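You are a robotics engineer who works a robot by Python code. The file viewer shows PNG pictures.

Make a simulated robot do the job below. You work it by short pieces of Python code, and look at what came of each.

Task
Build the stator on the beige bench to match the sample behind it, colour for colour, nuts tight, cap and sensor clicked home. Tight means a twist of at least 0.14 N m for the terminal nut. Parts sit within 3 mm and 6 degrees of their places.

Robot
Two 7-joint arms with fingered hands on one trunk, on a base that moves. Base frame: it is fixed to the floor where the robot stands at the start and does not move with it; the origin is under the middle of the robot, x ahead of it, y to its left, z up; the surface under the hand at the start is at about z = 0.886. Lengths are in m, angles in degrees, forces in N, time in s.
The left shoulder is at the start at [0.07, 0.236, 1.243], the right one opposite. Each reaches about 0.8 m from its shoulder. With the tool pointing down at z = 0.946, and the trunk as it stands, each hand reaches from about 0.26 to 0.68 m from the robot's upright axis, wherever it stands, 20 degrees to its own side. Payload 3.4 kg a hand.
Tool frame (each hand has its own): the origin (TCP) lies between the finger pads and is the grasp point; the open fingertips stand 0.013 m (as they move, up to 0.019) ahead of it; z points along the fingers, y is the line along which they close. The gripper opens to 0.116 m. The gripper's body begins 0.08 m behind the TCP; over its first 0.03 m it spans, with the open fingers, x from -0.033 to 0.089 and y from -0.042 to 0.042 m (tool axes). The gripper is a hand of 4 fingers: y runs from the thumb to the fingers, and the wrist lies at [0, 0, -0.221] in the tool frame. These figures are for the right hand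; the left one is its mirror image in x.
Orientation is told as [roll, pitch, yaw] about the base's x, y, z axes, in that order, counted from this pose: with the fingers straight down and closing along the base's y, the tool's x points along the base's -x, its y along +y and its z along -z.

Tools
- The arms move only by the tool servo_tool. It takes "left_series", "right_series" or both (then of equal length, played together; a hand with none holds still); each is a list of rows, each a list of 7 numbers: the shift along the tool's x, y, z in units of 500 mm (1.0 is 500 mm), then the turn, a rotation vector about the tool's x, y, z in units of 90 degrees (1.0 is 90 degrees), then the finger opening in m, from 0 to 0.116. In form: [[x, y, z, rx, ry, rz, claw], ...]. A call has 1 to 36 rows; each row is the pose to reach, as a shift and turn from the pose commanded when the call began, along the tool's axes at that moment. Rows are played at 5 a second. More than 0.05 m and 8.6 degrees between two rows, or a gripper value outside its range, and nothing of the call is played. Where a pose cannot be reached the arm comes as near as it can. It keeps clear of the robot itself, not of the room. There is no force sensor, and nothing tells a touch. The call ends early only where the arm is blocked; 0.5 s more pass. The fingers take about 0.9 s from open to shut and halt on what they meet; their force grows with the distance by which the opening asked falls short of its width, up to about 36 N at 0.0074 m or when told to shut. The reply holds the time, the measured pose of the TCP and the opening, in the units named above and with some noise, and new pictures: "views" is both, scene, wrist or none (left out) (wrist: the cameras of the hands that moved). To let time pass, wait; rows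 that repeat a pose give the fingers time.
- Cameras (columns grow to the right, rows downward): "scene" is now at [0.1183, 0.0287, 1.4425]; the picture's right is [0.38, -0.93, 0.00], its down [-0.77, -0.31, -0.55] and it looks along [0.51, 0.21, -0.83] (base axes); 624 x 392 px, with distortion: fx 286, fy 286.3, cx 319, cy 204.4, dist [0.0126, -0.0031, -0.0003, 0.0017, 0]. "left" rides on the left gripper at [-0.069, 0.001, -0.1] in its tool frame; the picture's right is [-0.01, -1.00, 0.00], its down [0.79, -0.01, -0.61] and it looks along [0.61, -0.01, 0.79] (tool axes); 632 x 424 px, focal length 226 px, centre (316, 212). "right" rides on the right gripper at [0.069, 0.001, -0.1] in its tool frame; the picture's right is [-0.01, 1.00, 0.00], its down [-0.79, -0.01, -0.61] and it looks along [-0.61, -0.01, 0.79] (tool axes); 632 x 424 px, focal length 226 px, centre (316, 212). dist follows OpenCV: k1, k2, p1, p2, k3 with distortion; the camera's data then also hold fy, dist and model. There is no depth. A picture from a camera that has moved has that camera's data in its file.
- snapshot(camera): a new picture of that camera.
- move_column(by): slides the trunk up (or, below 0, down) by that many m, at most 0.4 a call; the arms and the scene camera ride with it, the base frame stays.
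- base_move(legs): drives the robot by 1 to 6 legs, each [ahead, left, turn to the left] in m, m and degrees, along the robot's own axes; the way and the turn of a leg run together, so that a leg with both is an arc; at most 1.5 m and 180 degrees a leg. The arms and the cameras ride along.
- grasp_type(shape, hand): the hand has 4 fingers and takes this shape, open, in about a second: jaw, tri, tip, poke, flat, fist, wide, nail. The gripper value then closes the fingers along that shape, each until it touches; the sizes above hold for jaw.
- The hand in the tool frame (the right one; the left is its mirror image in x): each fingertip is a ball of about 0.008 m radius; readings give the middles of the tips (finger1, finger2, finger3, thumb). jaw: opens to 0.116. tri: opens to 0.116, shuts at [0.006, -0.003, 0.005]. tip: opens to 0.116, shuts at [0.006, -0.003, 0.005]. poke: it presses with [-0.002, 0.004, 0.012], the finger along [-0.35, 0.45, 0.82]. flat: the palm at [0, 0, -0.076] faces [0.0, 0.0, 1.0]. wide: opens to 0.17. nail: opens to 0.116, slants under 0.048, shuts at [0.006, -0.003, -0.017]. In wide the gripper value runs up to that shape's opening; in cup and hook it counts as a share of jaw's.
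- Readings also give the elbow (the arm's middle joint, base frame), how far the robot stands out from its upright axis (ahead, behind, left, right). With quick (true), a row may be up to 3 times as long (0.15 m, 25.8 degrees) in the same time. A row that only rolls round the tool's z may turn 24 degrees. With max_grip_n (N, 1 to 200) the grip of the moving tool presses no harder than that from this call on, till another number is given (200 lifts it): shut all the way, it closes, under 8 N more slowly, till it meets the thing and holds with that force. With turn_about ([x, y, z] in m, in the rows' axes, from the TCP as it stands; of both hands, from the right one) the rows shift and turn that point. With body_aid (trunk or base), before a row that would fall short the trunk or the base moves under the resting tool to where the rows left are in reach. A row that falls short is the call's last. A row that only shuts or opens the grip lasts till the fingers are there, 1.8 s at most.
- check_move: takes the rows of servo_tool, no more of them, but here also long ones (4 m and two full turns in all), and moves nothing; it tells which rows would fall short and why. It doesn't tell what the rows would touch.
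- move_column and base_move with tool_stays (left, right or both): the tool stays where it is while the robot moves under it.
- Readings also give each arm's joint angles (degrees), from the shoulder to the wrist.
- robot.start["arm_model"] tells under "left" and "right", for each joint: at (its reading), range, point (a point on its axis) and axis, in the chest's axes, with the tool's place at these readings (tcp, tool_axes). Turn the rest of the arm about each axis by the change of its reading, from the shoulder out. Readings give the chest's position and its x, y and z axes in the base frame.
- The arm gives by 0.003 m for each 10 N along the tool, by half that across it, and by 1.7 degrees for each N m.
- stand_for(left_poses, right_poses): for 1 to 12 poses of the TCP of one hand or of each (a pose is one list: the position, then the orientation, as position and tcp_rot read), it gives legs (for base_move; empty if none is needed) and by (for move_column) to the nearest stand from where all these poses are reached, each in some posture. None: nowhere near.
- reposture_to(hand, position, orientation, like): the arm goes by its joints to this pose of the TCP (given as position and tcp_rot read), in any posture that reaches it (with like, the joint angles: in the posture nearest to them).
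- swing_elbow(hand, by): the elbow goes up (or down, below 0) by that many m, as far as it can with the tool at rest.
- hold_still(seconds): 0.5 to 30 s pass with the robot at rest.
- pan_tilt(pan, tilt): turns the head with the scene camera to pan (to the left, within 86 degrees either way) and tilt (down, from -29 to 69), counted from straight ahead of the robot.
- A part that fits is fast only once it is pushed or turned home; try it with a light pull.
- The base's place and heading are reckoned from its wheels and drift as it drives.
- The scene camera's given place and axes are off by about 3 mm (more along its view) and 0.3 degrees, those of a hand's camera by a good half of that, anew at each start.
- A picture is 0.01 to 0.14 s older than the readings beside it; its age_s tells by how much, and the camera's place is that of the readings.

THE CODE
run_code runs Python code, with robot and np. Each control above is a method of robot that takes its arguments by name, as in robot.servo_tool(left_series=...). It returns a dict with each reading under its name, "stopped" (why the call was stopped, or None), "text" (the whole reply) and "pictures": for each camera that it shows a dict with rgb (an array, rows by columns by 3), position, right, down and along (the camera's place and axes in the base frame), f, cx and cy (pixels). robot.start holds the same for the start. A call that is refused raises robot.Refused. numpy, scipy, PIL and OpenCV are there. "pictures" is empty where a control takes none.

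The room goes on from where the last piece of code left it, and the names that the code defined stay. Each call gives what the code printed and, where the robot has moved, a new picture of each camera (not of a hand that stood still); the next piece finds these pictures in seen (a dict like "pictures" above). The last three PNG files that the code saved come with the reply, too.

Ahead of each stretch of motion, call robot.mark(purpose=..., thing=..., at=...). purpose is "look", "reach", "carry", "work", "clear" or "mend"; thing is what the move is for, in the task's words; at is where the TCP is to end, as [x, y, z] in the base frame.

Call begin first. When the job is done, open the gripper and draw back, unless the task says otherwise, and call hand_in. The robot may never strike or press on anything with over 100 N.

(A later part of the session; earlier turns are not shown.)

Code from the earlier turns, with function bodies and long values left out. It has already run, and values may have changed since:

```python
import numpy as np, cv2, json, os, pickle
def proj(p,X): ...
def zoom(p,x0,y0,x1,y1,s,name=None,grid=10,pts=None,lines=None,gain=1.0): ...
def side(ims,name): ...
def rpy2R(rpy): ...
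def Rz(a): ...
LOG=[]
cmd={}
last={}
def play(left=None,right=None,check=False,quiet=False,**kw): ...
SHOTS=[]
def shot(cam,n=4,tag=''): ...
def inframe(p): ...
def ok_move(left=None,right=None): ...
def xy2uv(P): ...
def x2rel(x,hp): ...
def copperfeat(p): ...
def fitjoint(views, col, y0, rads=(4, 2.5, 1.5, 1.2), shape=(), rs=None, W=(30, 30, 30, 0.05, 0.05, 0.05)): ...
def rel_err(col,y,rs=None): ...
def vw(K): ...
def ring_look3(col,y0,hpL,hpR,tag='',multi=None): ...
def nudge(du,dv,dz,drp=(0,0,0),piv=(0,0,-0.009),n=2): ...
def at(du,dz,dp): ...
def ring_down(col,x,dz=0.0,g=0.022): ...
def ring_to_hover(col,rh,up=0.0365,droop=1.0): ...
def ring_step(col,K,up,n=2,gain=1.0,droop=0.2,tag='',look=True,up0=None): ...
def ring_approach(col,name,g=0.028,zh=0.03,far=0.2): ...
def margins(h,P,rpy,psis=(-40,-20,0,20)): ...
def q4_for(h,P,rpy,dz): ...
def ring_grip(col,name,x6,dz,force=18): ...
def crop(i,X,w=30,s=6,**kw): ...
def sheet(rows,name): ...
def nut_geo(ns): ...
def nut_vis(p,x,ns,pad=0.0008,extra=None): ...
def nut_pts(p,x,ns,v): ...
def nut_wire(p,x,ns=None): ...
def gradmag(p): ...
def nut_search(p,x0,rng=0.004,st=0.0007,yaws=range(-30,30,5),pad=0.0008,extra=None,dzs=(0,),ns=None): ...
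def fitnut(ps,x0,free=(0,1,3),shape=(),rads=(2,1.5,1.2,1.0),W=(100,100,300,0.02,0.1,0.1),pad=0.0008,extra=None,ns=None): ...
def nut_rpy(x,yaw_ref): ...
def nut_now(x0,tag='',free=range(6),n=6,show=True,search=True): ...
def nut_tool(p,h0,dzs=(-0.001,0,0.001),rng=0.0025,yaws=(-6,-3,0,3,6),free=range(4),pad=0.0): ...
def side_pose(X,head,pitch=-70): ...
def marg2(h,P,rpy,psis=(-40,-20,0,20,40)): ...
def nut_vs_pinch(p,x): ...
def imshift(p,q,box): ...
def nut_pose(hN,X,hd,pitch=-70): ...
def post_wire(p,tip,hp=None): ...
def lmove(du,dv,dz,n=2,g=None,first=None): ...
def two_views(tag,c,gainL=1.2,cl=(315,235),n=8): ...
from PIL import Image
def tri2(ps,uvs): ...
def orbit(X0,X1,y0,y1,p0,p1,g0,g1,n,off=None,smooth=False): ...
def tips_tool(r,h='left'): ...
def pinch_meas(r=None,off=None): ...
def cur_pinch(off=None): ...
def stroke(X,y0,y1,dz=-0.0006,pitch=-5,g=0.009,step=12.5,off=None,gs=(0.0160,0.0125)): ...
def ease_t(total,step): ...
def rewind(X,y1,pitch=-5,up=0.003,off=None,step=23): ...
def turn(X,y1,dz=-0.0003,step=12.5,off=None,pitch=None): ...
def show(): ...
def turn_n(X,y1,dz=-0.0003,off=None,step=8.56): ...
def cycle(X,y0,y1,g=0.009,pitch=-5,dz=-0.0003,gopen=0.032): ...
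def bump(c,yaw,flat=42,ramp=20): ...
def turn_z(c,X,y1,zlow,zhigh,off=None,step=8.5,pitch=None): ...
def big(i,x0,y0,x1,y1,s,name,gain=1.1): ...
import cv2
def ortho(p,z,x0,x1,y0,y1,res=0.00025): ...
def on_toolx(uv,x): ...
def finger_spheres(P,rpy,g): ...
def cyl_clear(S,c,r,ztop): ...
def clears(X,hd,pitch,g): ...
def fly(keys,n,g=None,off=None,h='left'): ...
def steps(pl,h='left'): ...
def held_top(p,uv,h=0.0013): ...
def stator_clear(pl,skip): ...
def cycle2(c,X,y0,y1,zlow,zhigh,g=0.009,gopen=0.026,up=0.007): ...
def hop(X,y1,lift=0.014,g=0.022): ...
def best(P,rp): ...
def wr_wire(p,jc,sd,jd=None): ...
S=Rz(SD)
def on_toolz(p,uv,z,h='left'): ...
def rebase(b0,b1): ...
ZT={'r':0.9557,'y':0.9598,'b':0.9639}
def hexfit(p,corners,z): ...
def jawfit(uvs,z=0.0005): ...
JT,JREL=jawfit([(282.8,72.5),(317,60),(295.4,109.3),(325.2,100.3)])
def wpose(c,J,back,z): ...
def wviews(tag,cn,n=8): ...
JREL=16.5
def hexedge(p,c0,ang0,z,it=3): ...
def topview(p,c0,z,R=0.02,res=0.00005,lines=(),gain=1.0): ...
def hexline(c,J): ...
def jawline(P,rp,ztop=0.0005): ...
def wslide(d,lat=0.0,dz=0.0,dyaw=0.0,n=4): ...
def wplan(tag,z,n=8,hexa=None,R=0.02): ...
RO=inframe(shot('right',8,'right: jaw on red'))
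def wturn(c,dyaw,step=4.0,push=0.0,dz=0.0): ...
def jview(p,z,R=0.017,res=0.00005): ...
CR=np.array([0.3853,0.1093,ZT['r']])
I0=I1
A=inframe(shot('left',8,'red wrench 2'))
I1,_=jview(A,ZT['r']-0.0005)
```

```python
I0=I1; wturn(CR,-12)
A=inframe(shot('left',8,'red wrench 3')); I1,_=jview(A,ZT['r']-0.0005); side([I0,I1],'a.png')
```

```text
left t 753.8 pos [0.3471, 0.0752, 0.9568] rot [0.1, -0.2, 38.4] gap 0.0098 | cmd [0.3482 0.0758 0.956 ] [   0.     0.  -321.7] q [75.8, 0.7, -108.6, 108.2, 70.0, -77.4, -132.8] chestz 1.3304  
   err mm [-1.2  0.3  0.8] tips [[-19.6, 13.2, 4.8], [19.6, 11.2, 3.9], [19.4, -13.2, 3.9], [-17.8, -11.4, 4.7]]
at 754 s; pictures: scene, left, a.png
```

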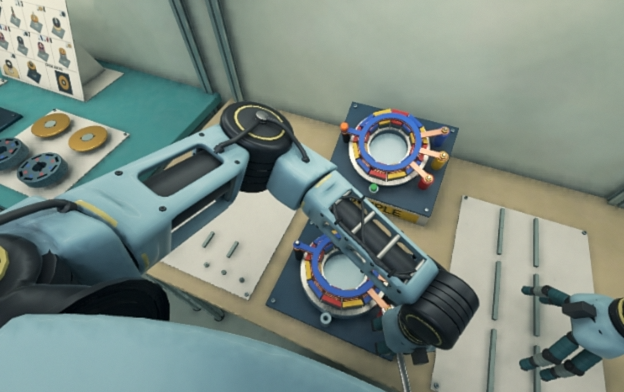

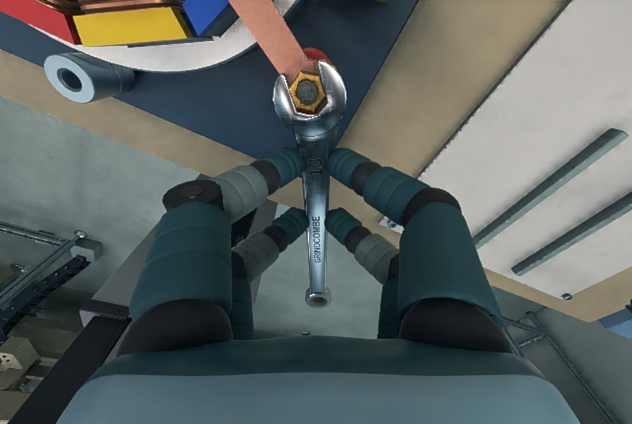

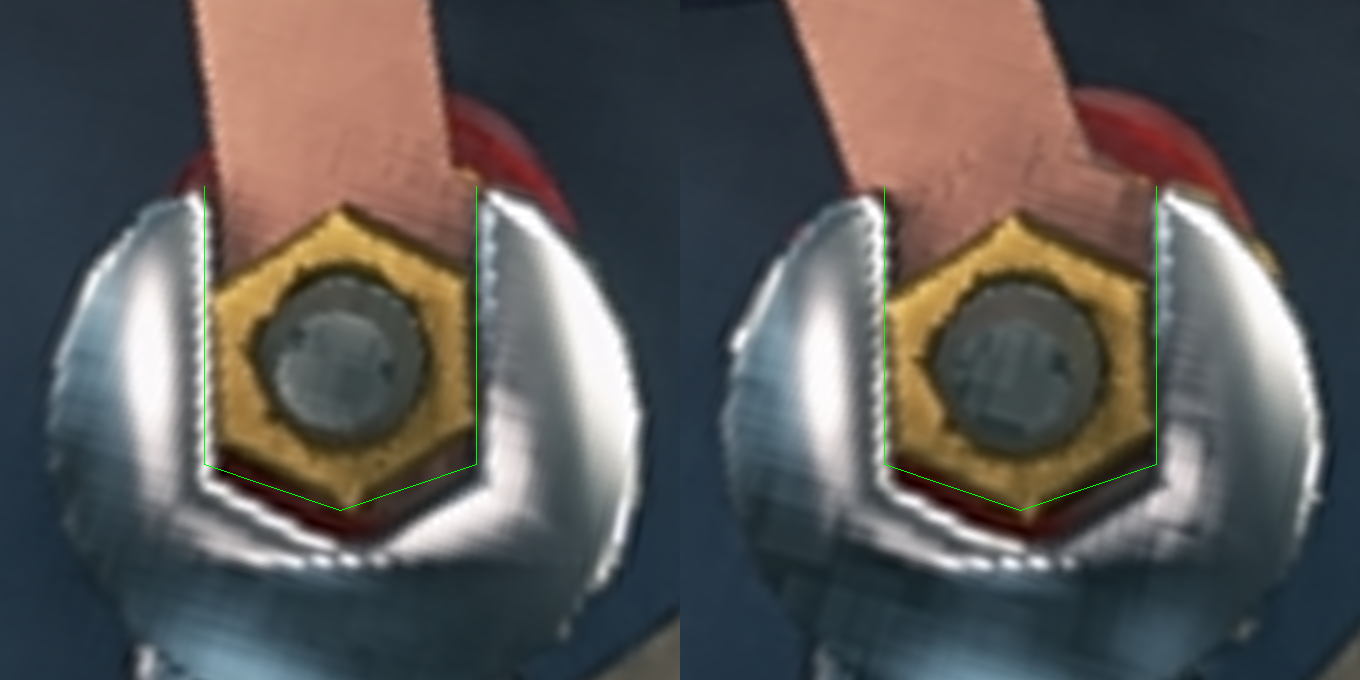

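```python
def wpos(p,ref):
    a=imshift(ref,p,(304,286,332,312))[0]; b=imshift(ref,p,(306,152,324,180))[0]
    return a,b
WREF=SHOTS[[i for i in range(len(SHOTS)) if SHOTS[i].get('tag')=='jaw half on red'][0]]
I0=I1; wturn(CR,-12)
A=inframe(shot('left',8,'red wrench 4')); I1,_=jview(A,ZT['r']-0.0005); side([I0,I1],'a.png')
ims=[zoom(SHOTS[i],296,205,338,315,6,grid=10) for i in range(len(SHOTS)) if SHOTS[i].get('tag') in ('jaw half on red','red wrench 1','red wrench 2','red wrench 3','red wrench 4')]
side(ims,'b.png')
```

```text
left t 755.2 pos [0.3413, 0.0832, 0.9582] rot [0.1, 0.1, 26.2] gap 0.0098 | cmd [0.3421 0.0842 0.956 ] [   0.     0.  -333.7] q [77.3, 2.0, -109.9, 110.7, 70.4, -76.1, -143.7] chestz 1.3304  
   err mm [-1.1 -0.6  2.2] tips [[-19.6, 13.2, 4.8], [19.6, 11.2, 3.9], [19.4, -13.2, 3.9], [-18.0, -13.4, 5.0]]
at 755 s; pictures: scene, left, a.png, b.png
```

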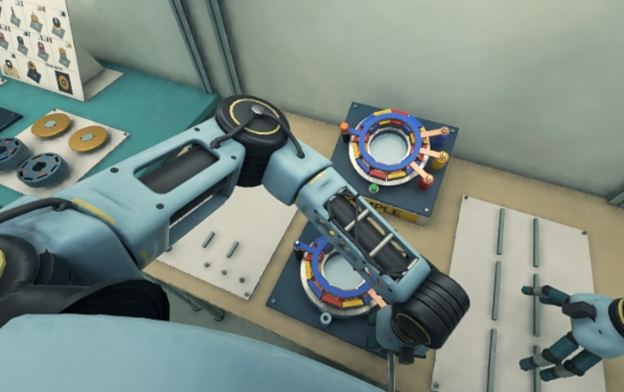

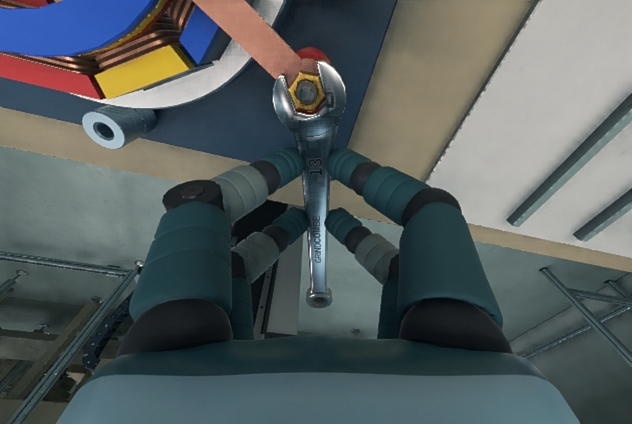

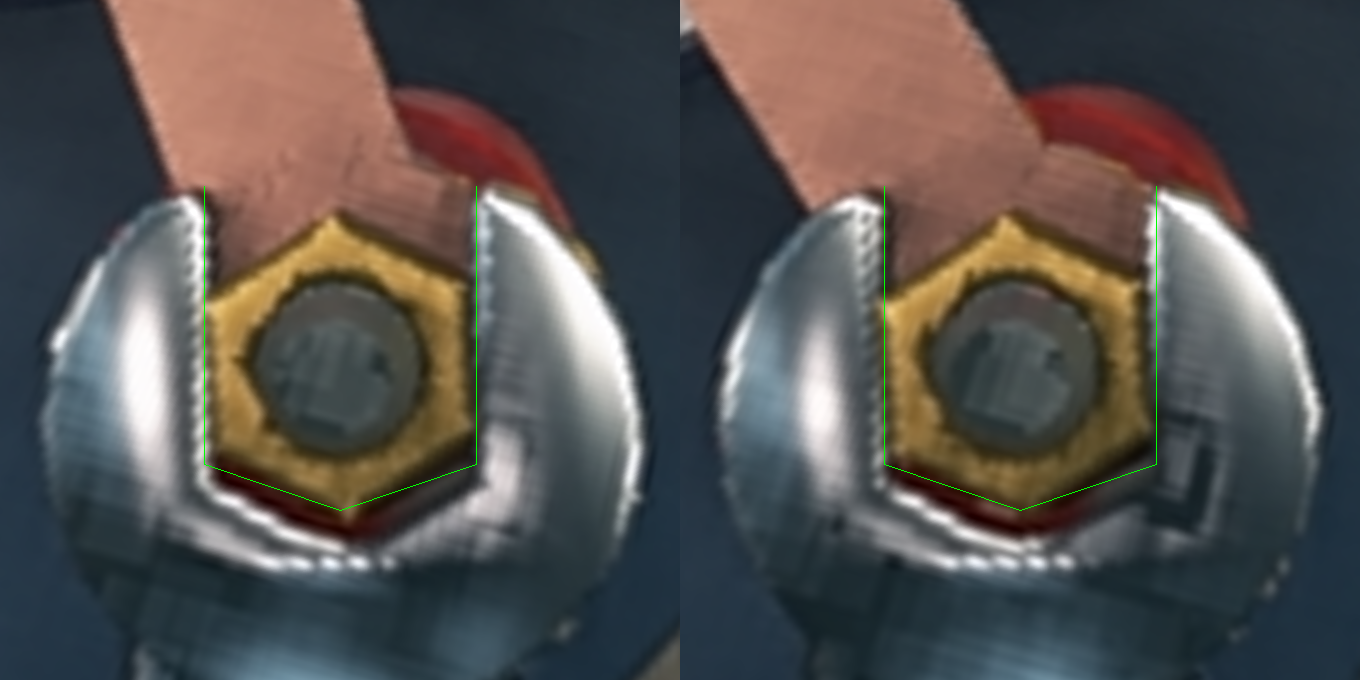

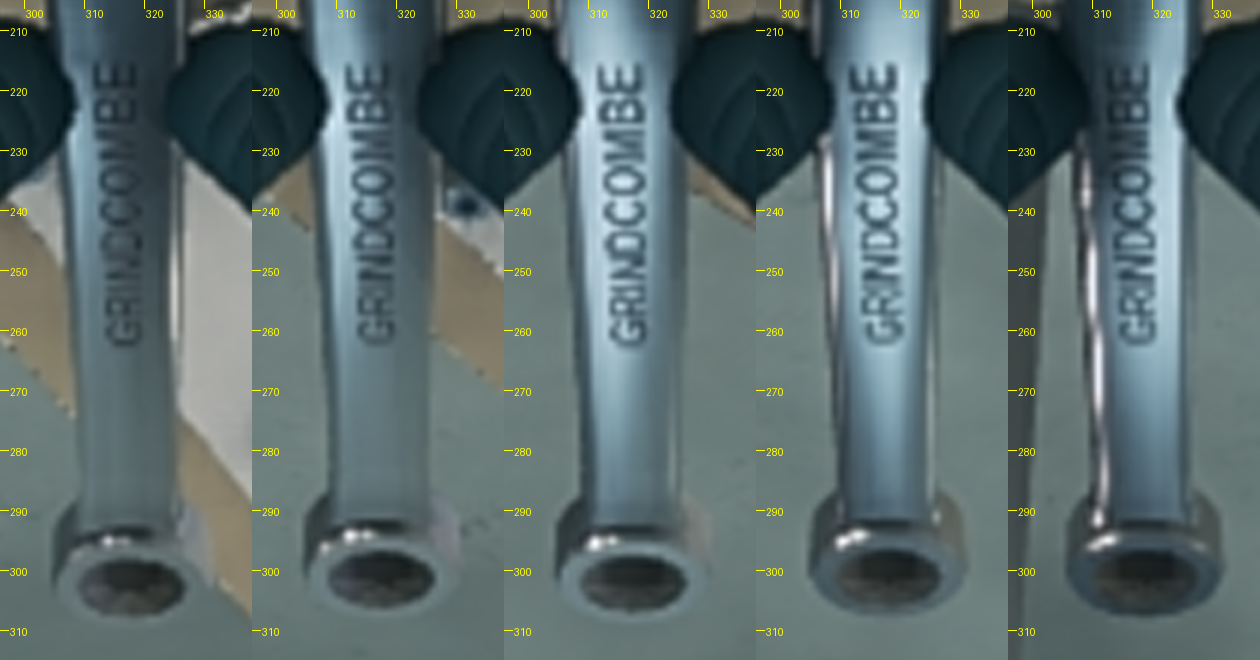

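```python
def wstep(c,d,tag,z,**kw):
    global A,I1
    I0=I1; wturn(c,d,**kw); Ap=A
    A=inframe(shot('left',8,tag)); I1,_=jview(A,z-0.0005); side([I0,I1],'a.png')
    side([zoom(q,296,205,338,315,6,grid=5) for q in (WREF,Ap,A)],'b.png')
wstep(CR,-7,'red wrench 5',ZT['r'])
```

```text
left t 756.4 pos [0.3382, 0.0885, 0.9555] rot [0.1, -0.1, 19.3] gap 0.0095 | cmd [0.3393 0.0897 0.956 ] [   0.     0.  -340.7] q [78.3, 2.7, -110.7, 112.1, 70.5, -75.4, -149.9] chestz 1.3304  
   err mm [-1.5 -0.7 -0.5] tips [[-19.6, 13.2, 4.8], [19.6, 11.2, 3.9], [19.4, -13.2, 3.9], [-18.0, -13.4, 5.0]]
at 756 s; pictures: scene, left, a.png, b.png
```

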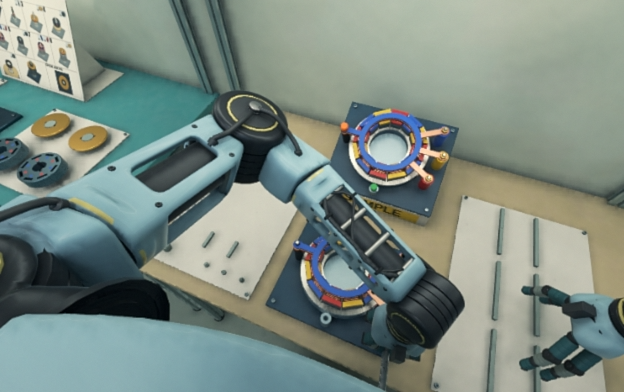

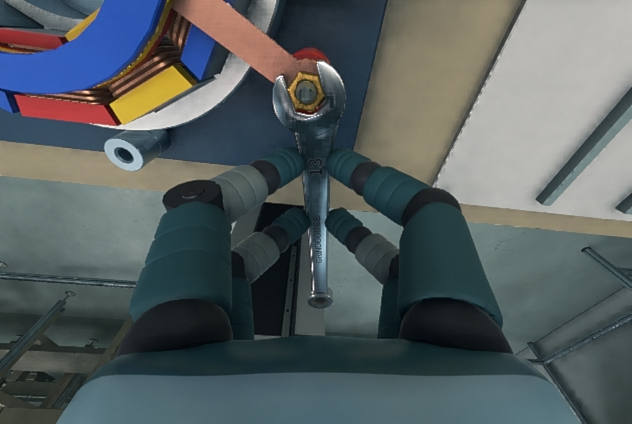

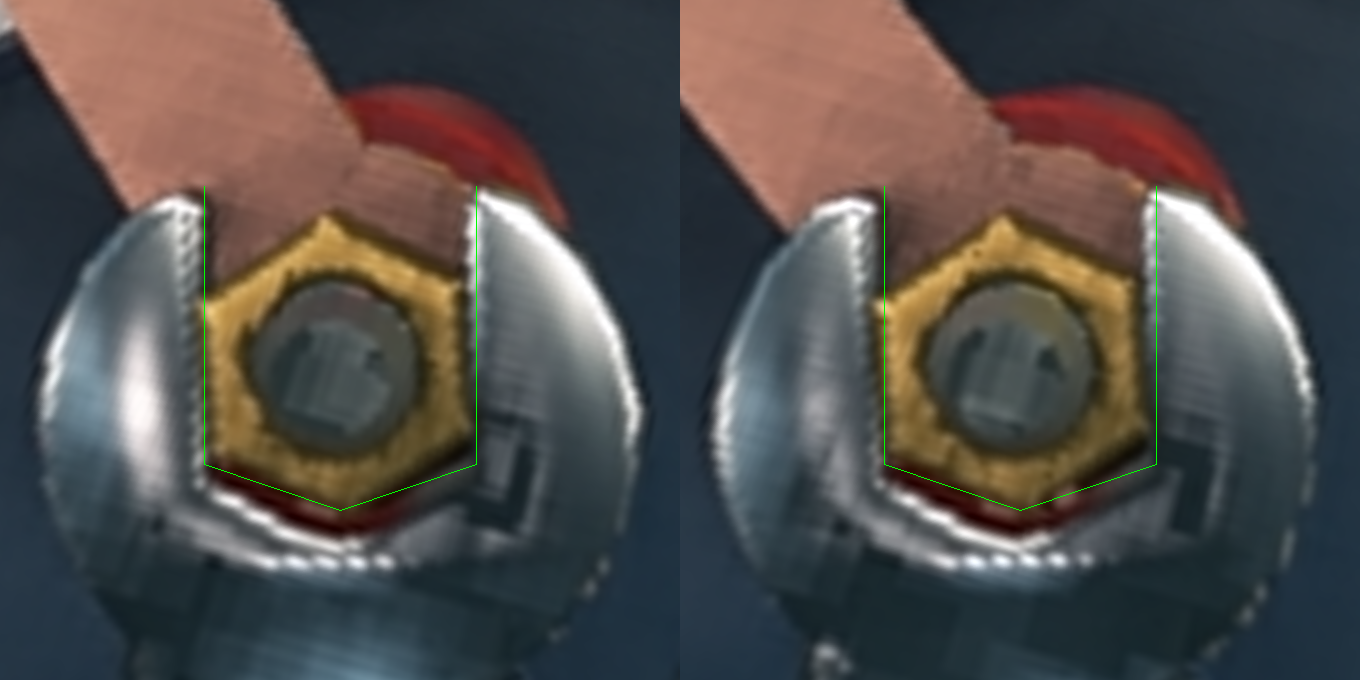

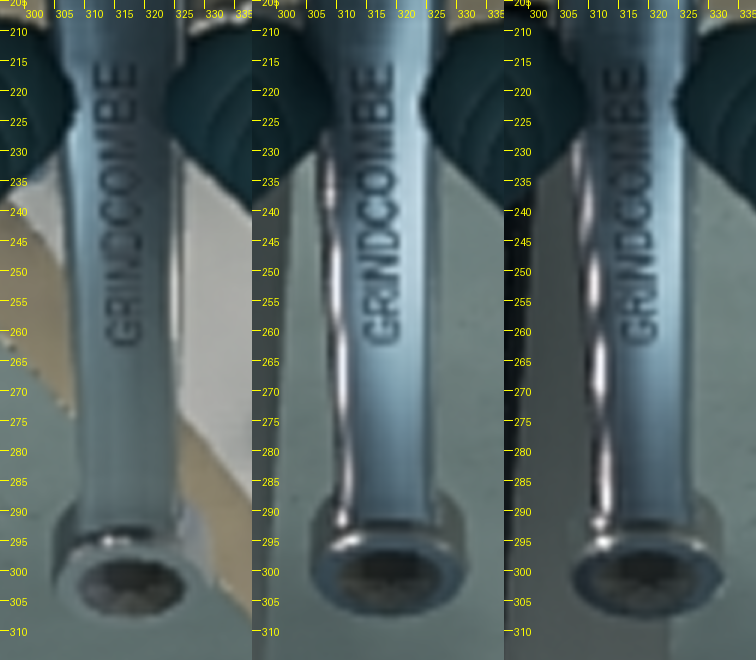

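```python
import inspect
print(np.round(last['left_joints'],1) if 'left_joints' in last else [k for k in last.keys()])
robot.mark(purpose='work',thing='terminal nut',at=[0.3416,0.0849,0.956])
wstep(CR,-6,'red 56',ZT['r'])
print(last['left_tcp_rot'] if 'left_tcp_rot' in last else '')
```

```text
['stopped', 'text', 'clock', 'left_position', 'left_tcp_rot', 'left_finger_gap', 'left_shape', 'left_fingertips', 'left_joint angles', 'left_elbow', 'right_position', 'right_tcp_rot', 'right_finger_gap', 'right_shape', 'right_fingertips', 'right_joint angles', 'right_elbow', "left joints allow a turn about the tool's z of", "right joints allow a turn about the tool's z of", 'trunk travel left (down, up)', 'robot x, y, heading', 'stands out', 'chest position', 'chest axes', 'head pan, tilt', 'pictures', 'left hand out of reach, approached as far as the arm can']
left t 757.6 pos [0.3369, 0.094, 0.9575] rot [0.1, 0.0, 13.4] gap 0.0096 | cmd [0.3375 0.0946 0.956 ] [   0.     0.  -346.7] q [79.1, 3.3, -111.4, 113.2, 70.7, -74.7, -155.5] chestz 1.3304  
   err mm [-0.8 -0.4  1.5] tips [[-19.6, 13.2, 4.8], [19.6, 11.2, 3.9], [19.4, -13.2, 3.9], [-17.7, -11.4, 5.0]]
[0.1, 0.0, 13.4]
at 758 s; pictures: scene, left, a.png, b.png
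```

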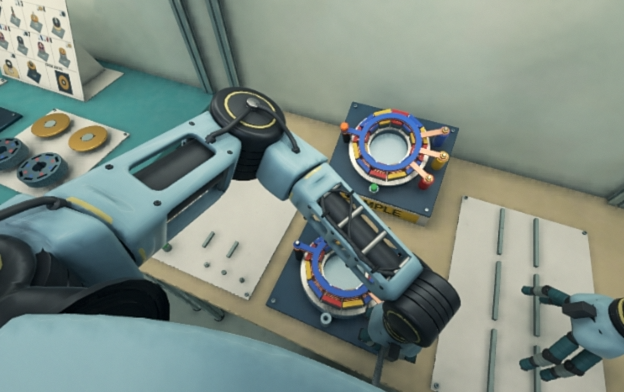

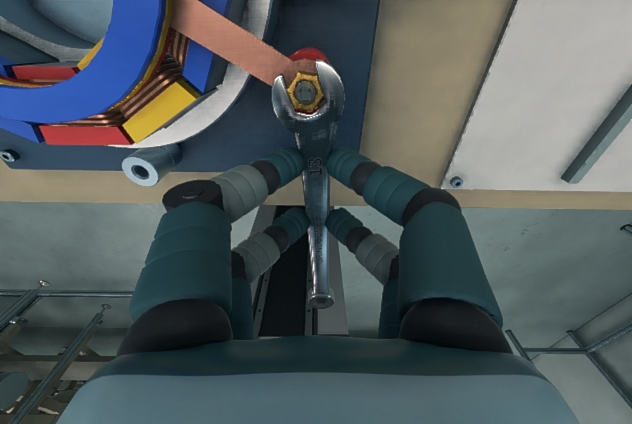

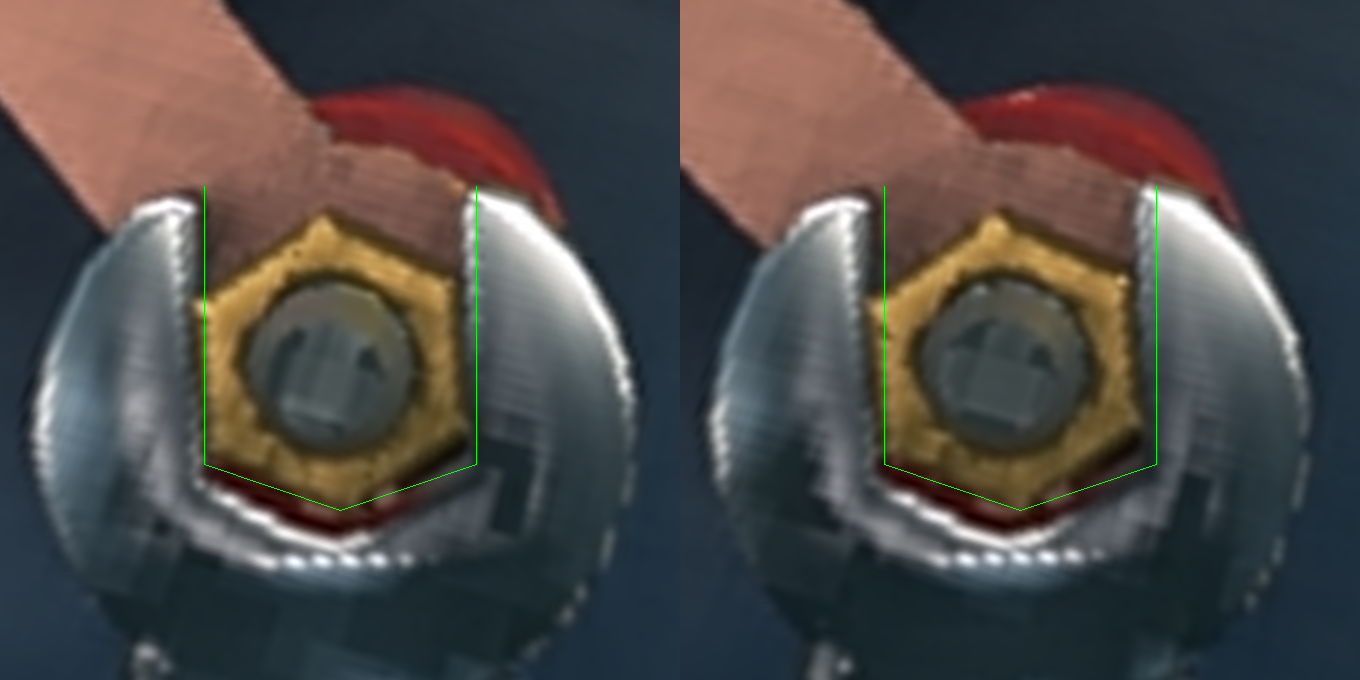

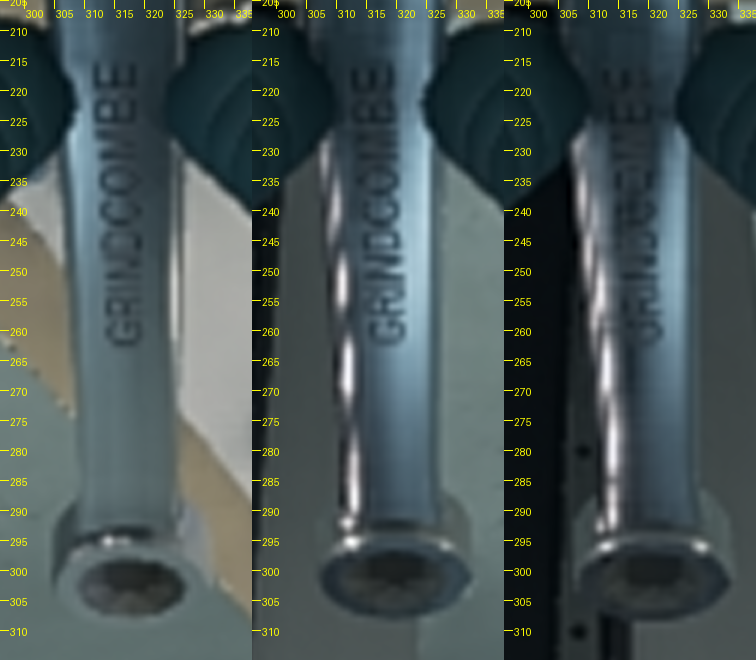

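```python
r=robot.snapshot(camera='left'); print([k for k in r.keys()])
def avg_read(n=20):
    P=[];R=[];F=[];Q=[]
    for i in range(n):
        r=robot.snapshot(camera='left')
        P.append(r['left_position']);R.append(r['left_tcp_rot']);F.append(r['left_fingertips']);Q.append(r['left_joint angles'])
    P,R,F,Q=map(np.array,(P,R,F,Q)); cc=cmd['left']
    e=Rz(-cc['rpy'][2])@(P.mean(0)-cc['P'])*1000; dr=(R.mean(0)-cc['rpy']+180)%360-180
    print('pos err',e.round(2),'sd',(P.std(0)*1000).round(2),'rot err',dr.round(3),'sd',R.std(0).round(3)); print('tips',(F.mean(0)*1000).round(2).tolist(),'sd',(F.std(0)*1000).mean().round(2)); print('q',Q.mean(0).round(2), 'clock',r['clock'])
    return e,dr,F.mean(0)
E56=avg_read(12)
print(last['stands out'], last['robot x, y, heading'])
print(LOG[-12:] if isinstance(LOG,list) else type(LOG))
```

```text
['stopped', 'text', 'taken', 'pictures']
Traceback (most recent call last):
  File "code291", line 11, in <module>
    E56=avg_read(12)
  File "code291", line 6, in avg_read
    P.append(r['left_position']);R.append(r['left_tcp_rot']);F.append(r['left_fingertips']);Q.append(r['left_joint angles'])
             ~^^^^^^^^^^^^^^^^^
KeyError: 'left_position'
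at 758 s; pictures: none, as the robot has not moved
```

```python
def avg_read(n=6):
    P=[];R=[];F=[];Q=[]
    for i in range(n):
        r=robot.hold_still(seconds=0.5); last.update(r)
        P.append(r['left_position']);R.append(r['left_tcp_rot']);F.append(r['left_fingertips']);Q.append(r['left_joint angles'])
    P,R,F,Q=map(np.array,(P,R,F,Q)); cc=cmd['left']
    e=Rz(-cc['rpy'][2])@(P.mean(0)-cc['P'])*1000; dr=(R.mean(0)-cc['rpy']+180)%360-180
    print('pos err',e.round(2),'sd',(P.std(0)*1000).round(2),'rot err',dr.round(3),'sd',R.std(0).round(3)); print('tips',(F.mean(0)*1000).round(2).tolist(),'sd',(F.std(0)*1000).mean().round(2)); print('q',Q.mean(0).round(2), 'clock',r['clock'])
    return e,dr,F.mean(0)
E56=avg_read(3)
print(last['stands out'], last['robot x, y, heading'])
print(type(LOG),len(LOG))
for l in LOG[-14:]: print(str(l)[:420])
```

```text
pos err [-0.73 -0.31  1.3 ] sd [0. 0. 0.] rot err [0.1 0.  0.1] sd [0. 0. 0.]
tips [[-19.6, 13.2, 4.8], [19.6, 11.2, 3.9], [19.4, -13.2, 3.9], [-17.7, -11.4, 5.0]] sd 0.0
q [  79.1    3.4 -111.4  113.2   70.6  -74.6 -155.5] clock 759.1
[0.427, 0.263, 0.297, 0.575] [0.0858, 0.0859, 13.5]
<class 'list'> 311
({'stopped': None, 'text': "clock: 730.9\nleft_position: [0.305, 0.4774, 0.9335]\nleft_tcp_rot: [-0.1, 0.1, -77.6]\nleft_finger_gap: 0.03\nleft_shape: tip\nleft_fingertips: [[-0.0188, 0.0231, 0.0052], [0.0186, 0.023, 0.0055], [0.0193, -0.0227, 0.0047], [-0.0192, -0.0233, 0.0053]]\nleft_joint angles: [50.6, 72.1, -88.0, 131.7, 56.3, -72.6, 63.8]\nleft_elbow: [0.1075, 0.6838, 1.2597]\nright_position: [0.4745, -0.0262, 
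({'stopped': None, 'text': "clock: 732.7\nleft_position: [0.3027, 0.4794, 0.9033]\nleft_tcp_rot: [-0.2, 0.2, -80.3]\nleft_finger_gap: 0.03\nleft_shape: tip\nleft_fingertips: [[-0.0188, 0.0231, 0.0052], [0.0186, 0.023, 0.0055], [0.0193, -0.0227, 0.0047], [-0.0192, -0.0233, 0.0053]]\nleft_joint angles: [47.9, 69.6, -89.8, 127.4, 52.8, -69.4, 61.1]\nleft_elbow: [0.1111, 0.6838, 1.2483]\nright_position: [0.4745, -0.0263,
({'stopped': None, 'text': "clock: 734.4\nleft_position: [0.3023, 0.4795, 0.903]\nleft_tcp_rot: [-0.2, 0.2, -80.3]\nleft_finger_gap: 0.0096\nleft_shape: tip\nleft_fingertips: [[-0.0185, 0.014, 0.0048], [0.0184, 0.0125, 0.0038], [0.0194, -0.0132, 0.0039], [-0.0178, -0.0123, 0.0036]]\nleft_joint angles: [47.8, 69.6, -89.8, 127.4, 52.8, -69.3, 61.1]\nleft_elbow: [0.1111, 0.6838, 1.2483]\nright_position: [0.4745, -0.0261
({'stopped': None, 'text': "clock: 735.9\nleft_position: [0.3029, 0.4786, 0.9161]\nleft_tcp_rot: [-0.2, 0.2, -80.3]\nleft_finger_gap: 0.0097\nleft_shape: tip\nleft_fingertips: [[-0.0185, 0.014, 0.0048], [0.0184, 0.0125, 0.0038], [0.0194, -0.0132, 0.0039], [-0.0178, -0.0123, 0.0036]]\nleft_joint angles: [48.7, 70.9, -88.8, 129.4, 54.2, -70.7, 60.9]\nleft_elbow: [0.1082, 0.6809, 1.2535]\nright_position: [0.4745, -0.026
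({'stopped': None, 'text': "clock: 743.8\nleft_position: [0.3496, 0.1273, 0.99]\nleft_tcp_rot: [0.0, 0.3, 73.5]\nleft_finger_gap: 0.0091\nleft_shape: tip\nleft_fingertips: [[-0.0196, 0.0132, 0.0048], [0.0196, 0.0112, 0.0039], [0.0194, -0.0132, 0.0039], [-0.019, -0.0124, 0.0049]]\nleft_joint angles: [74.4, -4.6, -100.7, 100.9, 72.8, -83.6, -102.0]\nleft_elbow: [0.3425, 0.4326, 1.2513]\nright_position: [0.4761, -0.0272
({'stopped': None, 'text': "clock: 747.7\nleft_position: [0.3743, 0.0397, 0.958]\nleft_tcp_rot: [0.2, -0.2, 74.2]\nleft_finger_gap: 0.0091\nleft_shape: tip\nleft_fingertips: [[-0.0196, 0.0132, 0.0048], [0.0196, 0.0112, 0.0039], [0.0194, -0.0132, 0.0039], [-0.019, -0.0124, 0.0049]]\nleft_joint angles: [71.6, -5.5, -104.0, 96.8, 70.1, -80.9, -103.0]\nleft_elbow: [0.3604, 0.3392, 1.2396]\nright_position: [0.4952, -0.114
({'stopped': None, 'text': "clock: 748.9\nleft_position: [0.3735, 0.0506, 0.9587]\nleft_tcp_rot: [0.2, -0.1, 74.2]\nleft_finger_gap: 0.0091\nleft_shape: tip\nleft_fingertips: [[-0.0196, 0.0132, 0.0048], [0.0196, 0.0112, 0.0039], [0.0194, -0.0132, 0.0039], [-0.019, -0.0124, 0.0049]]\nleft_joint angles: [71.9, -3.4, -104.1, 98.8, 69.9, -80.7, -103.0]\nleft_elbow: [0.36, 0.3495, 1.2381]\nright_position: [0.4952, -0.1144
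({'stopped': None, 'text': "clock: 750.1\nleft_position: [0.3748, 0.0582, 0.9577]\nleft_tcp_rot: [0.2, -0.2, 74.2]\nleft_finger_gap: 0.0091\nleft_shape: tip\nleft_fingertips: [[-0.0196, 0.0132, 0.0048], [0.0196, 0.0112, 0.0039], [0.0194, -0.0132, 0.0039], [-0.0181, -0.0117, 0.0047]]\nleft_joint angles: [72.1, -2.0, -104.3, 100.1, 69.7, -80.6, -103.1]\nleft_elbow: [0.3596, 0.3552, 1.2406]\nright_position: [0.4951, -0.
({'stopped': None, 'text': "clock: 751.3\nleft_position: [0.3628, 0.0621, 0.9571]\nleft_tcp_rot: [0.0, -0.2, 62.4]\nleft_finger_gap: 0.0097\nleft_shape: tip\nleft_fingertips: [[-0.0196, 0.0132, 0.0048], [0.0196, 0.0112, 0.0039], [0.0194, -0.0132, 0.0039], [-0.0181, -0.0122, 0.005]]\nleft_joint angles: [73.2, -1.2, -105.8, 103.0, 69.7, -79.5, -112.6]\nleft_elbow: [0.3617, 0.3599, 1.2444]\nright_position: [0.4951, -0.1
({'stopped': None, 'text': "clock: 752.6\nleft_position: [0.3555, 0.0675, 0.9566]\nleft_tcp_rot: [0.1, -0.4, 50.3]\nleft_finger_gap: 0.0097\nleft_shape: tip\nleft_fingertips: [[-0.0196, 0.0132, 0.0048], [0.0196, 0.0112, 0.0039], [0.0194, -0.0132, 0.0039], [-0.0178, -0.0114, 0.0047]]\nleft_joint angles: [74.5, -0.5, -107.2, 105.5, 70.0, -78.7, -122.6]\nleft_elbow: [0.364, 0.3643, 1.2491]\nright_position: [0.4951, -0.1
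({'stopped': None, 'text': "clock: 753.8\nleft_position: [0.3471, 0.0752, 0.9568]\nleft_tcp_rot: [0.1, -0.2, 38.4]\nleft_finger_gap: 0.0098\nleft_shape: tip\nleft_fingertips: [[-0.0196, 0.0132, 0.0048], [0.0196, 0.0112, 0.0039], [0.0194, -0.0132, 0.0039], [-0.0178, -0.0114, 0.0047]]\nleft_joint angles: [75.8, 0.7, -108.6, 108.2, 70.0, -77.4, -132.8]\nleft_elbow: [0.3625, 0.3717, 1.2553]\nright_position: [0.4956, -0.1
({'stopped': None, 'text': "clock: 755.2\nleft_position: [0.3413, 0.0832, 0.9582]\nleft_tcp_rot: [0.1, 0.1, 26.2]\nleft_finger_gap: 0.0098\nleft_shape: tip\nleft_fingertips: [[-0.0196, 0.0132, 0.0048], [0.0196, 0.0112, 0.0039], [0.0194, -0.0132, 0.0039], [-0.018, -0.0134, 0.005]]\nleft_joint angles: [77.3, 2.0, -109.9, 110.7, 70.4, -76.1, -143.7]\nleft_elbow: [0.3613, 0.3796, 1.2621]\nright_position: [0.4956, -0.1139
({'stopped': None, 'text': "clock: 756.4\nleft_position: [0.3382, 0.0885, 0.9555]\nleft_tcp_rot: [0.1, -0.1, 19.3]\nleft_finger_gap: 0.0095\nleft_shape: tip\nleft_fingertips: [[-0.0196, 0.0132, 0.0048], [0.0196, 0.0112, 0.0039], [0.0194, -0.0132, 0.0039], [-0.018, -0.0134, 0.005]]\nleft_joint angles: [78.3, 2.7, -110.7, 112.1, 70.5, -75.4, -149.9]\nleft_elbow: [0.362, 0.3827, 1.2665]\nright_position: [0.4956, -0.114,
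({'stopped': None, 'text': "clock: 757.6\nleft_position: [0.3369, 0.094, 0.9575]\nleft_tcp_rot: [0.1, 0.0, 13.4]\nleft_finger_gap: 0.0096\nleft_shape: tip\nleft_fingertips: [[-0.0196, 0.0132, 0.0048], [0.0196, 0.0112, 0.0039], [0.0194, -0.0132, 0.0039], [-0.0177, -0.0114, 0.005]]\nleft_joint angles: [79.1, 3.3, -111.4, 113.2, 70.7, -74.7, -155.5]\nleft_elbow: [0.3625, 0.3863, 1.2686]\nright_position: [0.4958, -0.1137
at 759 s; pictures: scene
```

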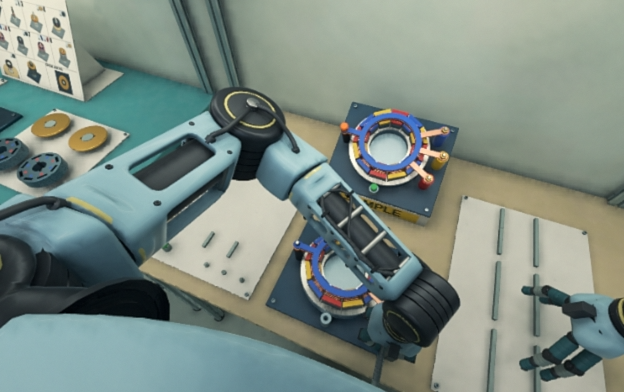

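```python
def wseq(keys,per):
    """keys: list of (c,J,back,z); smooth polyline with rows per segment"""
    pl=[]
    for (a,b),n in zip(zip(keys[:-1],keys[1:]),per):
        for k in range(1,n+1):
            t=k/n
            c=np.array(a[0][:2])*(1-t)+np.array(b[0][:2])*t
            J=a[1]*(1-t)+b[1]*t; yaw=J-JREL; rp=np.array([0,0,yaw]); back=a[2]*(1-t)+b[2]*t
            P=np.r_[c-back*Rz(J)[:2,0],0]-rpy2R(rp)@JT; P[2]=a[3]*(1-t)+b[3]*t
            pl.append((P,rp,cmd['left']['g']))
    return pl
def wnow():
    cc=cmd['left']; o=cc['P']+rpy2R(cc['rpy'])@JT; return o[:2].copy(),cc['rpy'][2]+JREL,cc['P'][2]
o,J0,z0=wnow(); print(o,J0,z0,CR)
keys=[(o,J0,0,z0),(o,J0+5,0.0,z0),(o,J0+5.5,0.015,z0),(o,J0+10,0.018,z0+0.0003),(o,J0+60,0.018,z0+0.0003),(o,J0+65.7,0.0165,z0+0.0003),(o,J0+65.7,0.0135,z0+0.0003)]
pl=wseq(keys,[2,3,1,7,1,1])
ok_move(pl)
robot.mark(purpose='work',thing='terminal nut',at=pl[-1][0].tolist())
r=play(pl)
A=inframe(shot('left',8,'red re-engage')); I1,_=jview(A,ZT['r']-0.0005,R=0.026,res=0.00006); I1.save('a.png')
side([zoom(q,296,205,338,315,6,grid=5) for q in (WREF,A)],'b.png')
```

```text
[0.3873 0.1105] -330.2 0.9559999999999995 [0.3853 0.1093 0.9557]
left t 762.6 pos [0.3824, 0.0425, 0.9576] rot [0.1, 0.1, 78.8] gap 0.0093 | cmd [0.3826 0.0451 0.9563] [   0.    0. -281.] q [70.9, -4.5, -103.3, 96.2, 69.4, -80.8, -99.9] chestz 1.3312
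at 763 s; pictures: scene, left, a.png, b.png
```

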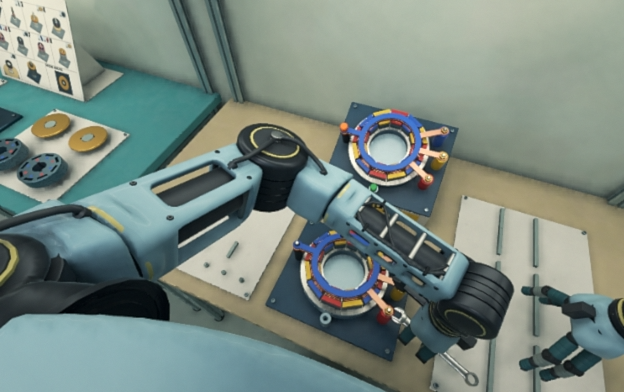

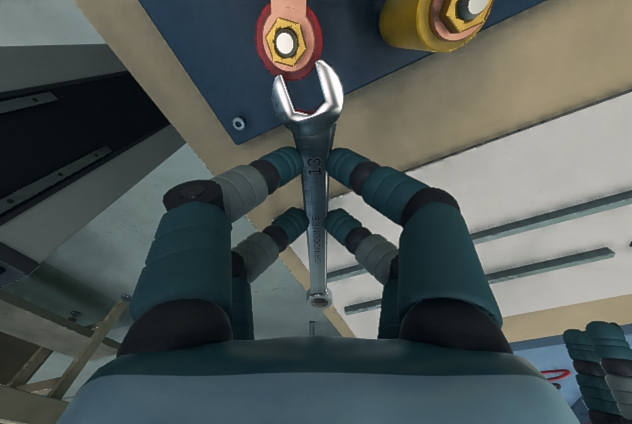

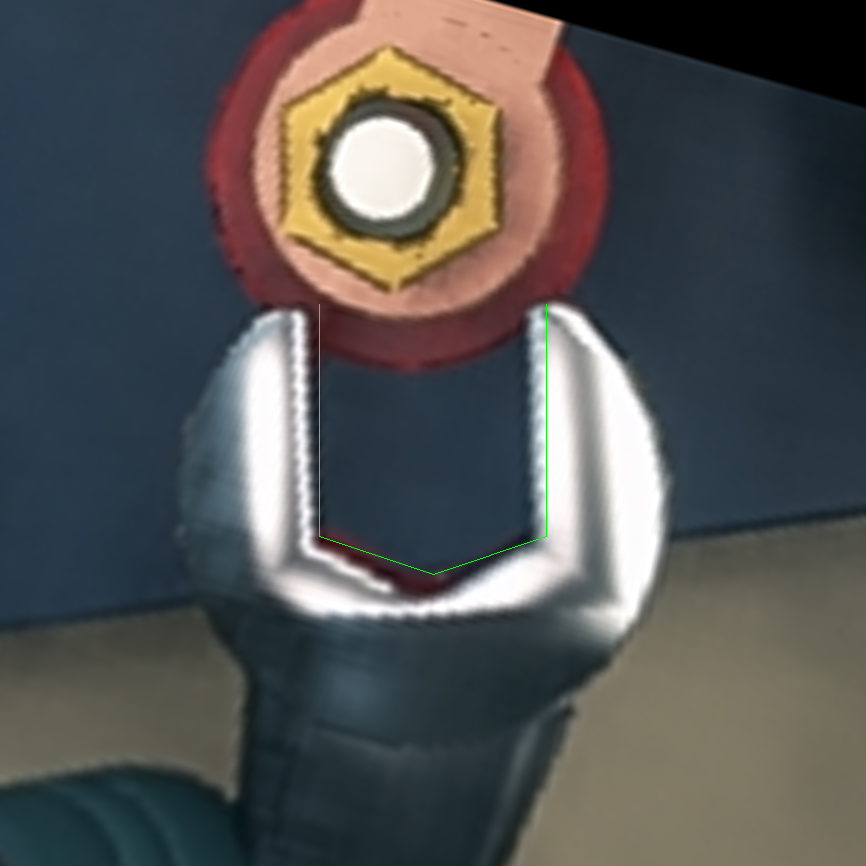

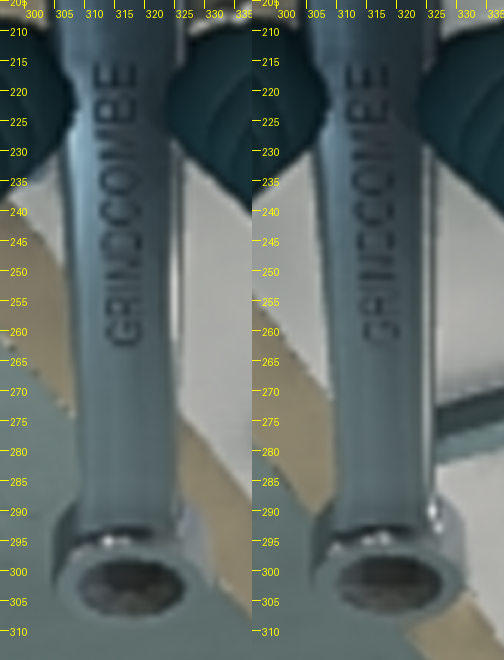

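```python
r=wslide(0.0172,lat=0.0014,dyaw=0.6,dz=-0.0003)
A=inframe(shot('left',8,'red on 2')); I0=I1; I1,_=jview(A,ZT['r']-0.0005); I1.save('a.png')
side([zoom(q,296,205,338,315,6,grid=5) for q in (WREF,A)],'b.png'); print(wnow())
print('   err mm',(Rz(-cmd['left']['rpy'][2])@(np.array(last['left_position'])-cmd['left']['P'])*1000).round(1))
```

```text
left t 764.1 pos [0.3798, 0.0632, 0.9584] rot [0.0, -0.1, 79.7] gap 0.0041 | cmd [0.3801 0.062  0.956 ] [   0.     0.  -280.4] q [71.4, -0.9, -103.4, 100.1, 69.0, -81.0, -98.9] chestz 1.3313  
(array([0.3856, 0.114 ]), np.float64(-263.9), np.float64(0.9559999999999995))
   err mm [1.1 0.5 2.4]
at 764 s; pictures: scene, left, a.png, b.png
```

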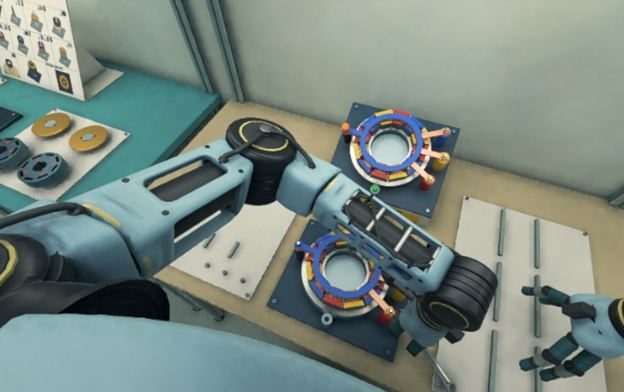

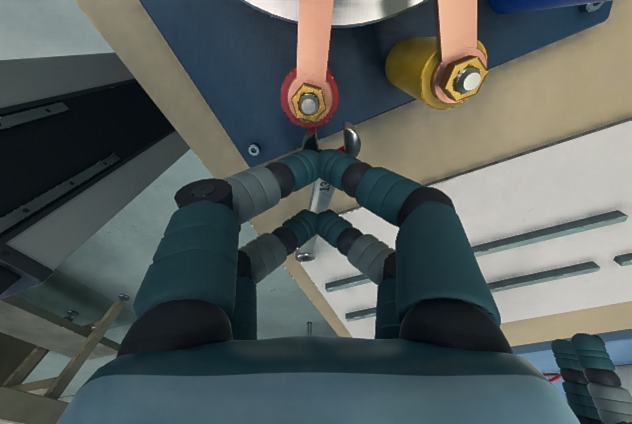

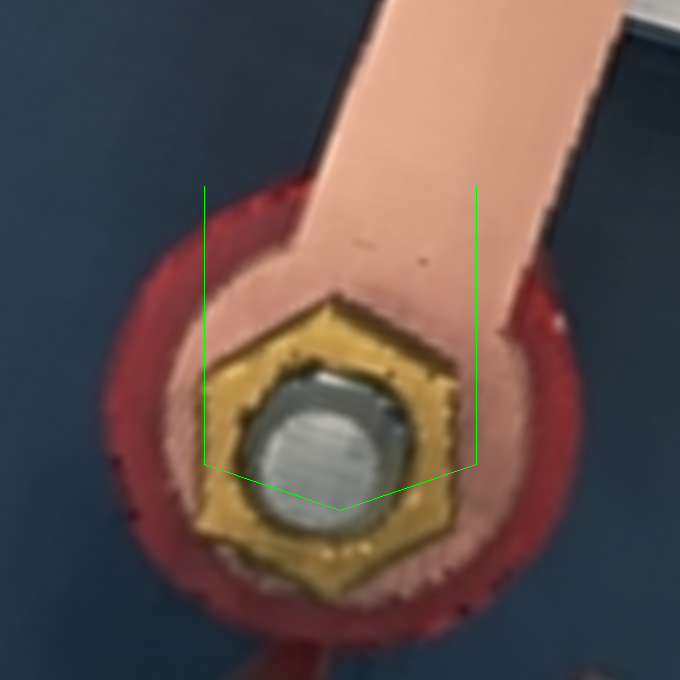

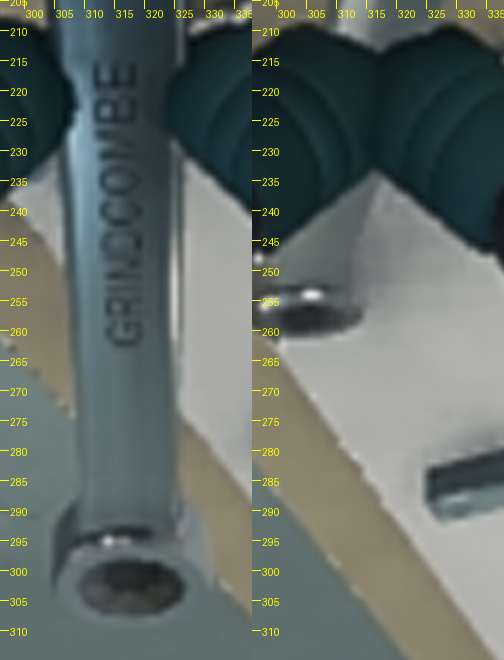

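```python
r=robot.hold_still(seconds=0.5); last.update(r); print(r['left_finger_gap'],r['left_fingertips'],r['left_position'])
A=inframe(shot('left',8,'wrench dropped')); RO=inframe(shot('right',8,'right: wrench dropped')); S=inframe(shot('scene',8,'scene: wrench dropped'))
zoom(A,250,90,400,290,5,grid=10).save('a.png'); Image.fromarray(np.clip(RO['rgb'],0,255).astype(np.uint8)).resize((1264,848),Image.BICUBIC).save('b.png'); zoom(S,350,290,500,392,8,grid=10).save('c.png')
```

```text
0.0 [[-0.0189, 0.0036, 0.0034], [0.0187, 0.0061, 0.0053], [0.0189, -0.0066, 0.0051], [-0.0185, -0.008, 0.0052]] [0.3783, 0.0603, 0.9602]
Traceback (most recent call last):
  File "code295", line 2, in <module>
    A=inframe(shot('left',8,'wrench dropped')); RO=inframe(shot('right',8,'right: wrench dropped')); S=inframe(shot('scene',8,'scene: wrench dropped'))
                                                                                                       ~~~~~~~^^^^^^^^^^^^^^^^^^^^^^^^^^^^^^^^^^^^^^^^^
KeyError: 'scene'
at 765 s; pictures: scene, left
```

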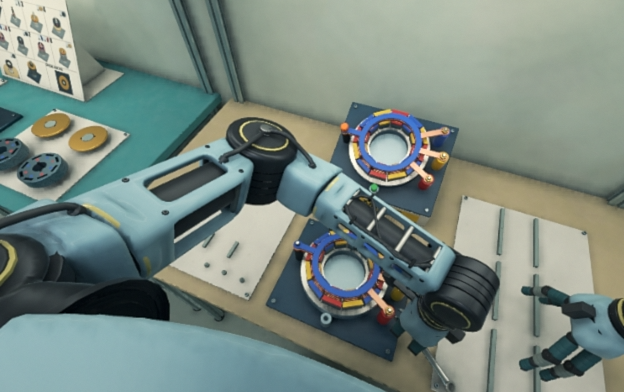

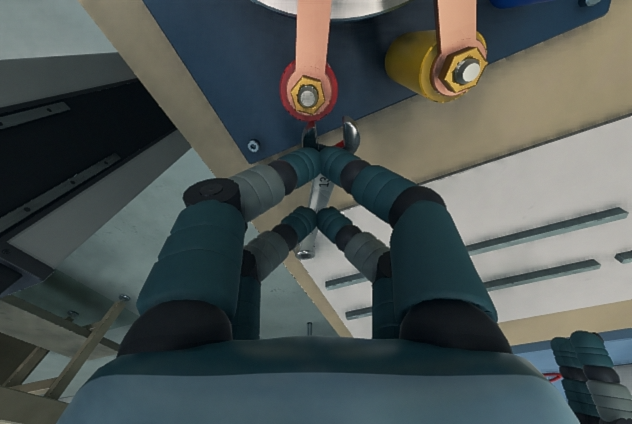

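```python
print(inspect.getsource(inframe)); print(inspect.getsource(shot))
S=shot('scene',8,'scene: wrench dropped')
zoom(A,250,90,400,290,5,grid=10).save('a.png'); Image.fromarray(np.clip(RO['rgb'],0,255).astype(np.uint8)).resize((1264,848),Image.BICUBIC).save('b.png'); zoom(S,350,290,500,392,8,grid=10).save('c.png')
```

```text
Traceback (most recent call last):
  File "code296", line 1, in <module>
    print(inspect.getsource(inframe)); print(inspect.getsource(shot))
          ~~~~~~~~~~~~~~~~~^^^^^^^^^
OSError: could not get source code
at 765 s; pictures: none, as the robot has not moved
```

```python
S=shot('scene',8,'scene: wrench dropped')
zoom(A,250,90,400,290,5,grid=10).save('a.png'); Image.fromarray(np.clip(RO['rgb'],0,255).astype(np.uint8)).resize((1264,848),Image.BICUBIC).save('b.png'); zoom(S,350,290,500,392,8,grid=10).save('c.png')
print(cmd['left'], last['left_position'], last['left_tcp_rot'])
```

```text
{'P': array([0.3801, 0.062 , 0.956 ]), 'rpy': array([   0. ,    0. , -280.4]), 'g': 0.0} [0.3783, 0.0603, 0.9602] [0.0, -0.2, 79.7]
at 765 s; pictures: a.png, b.png, c.png
```

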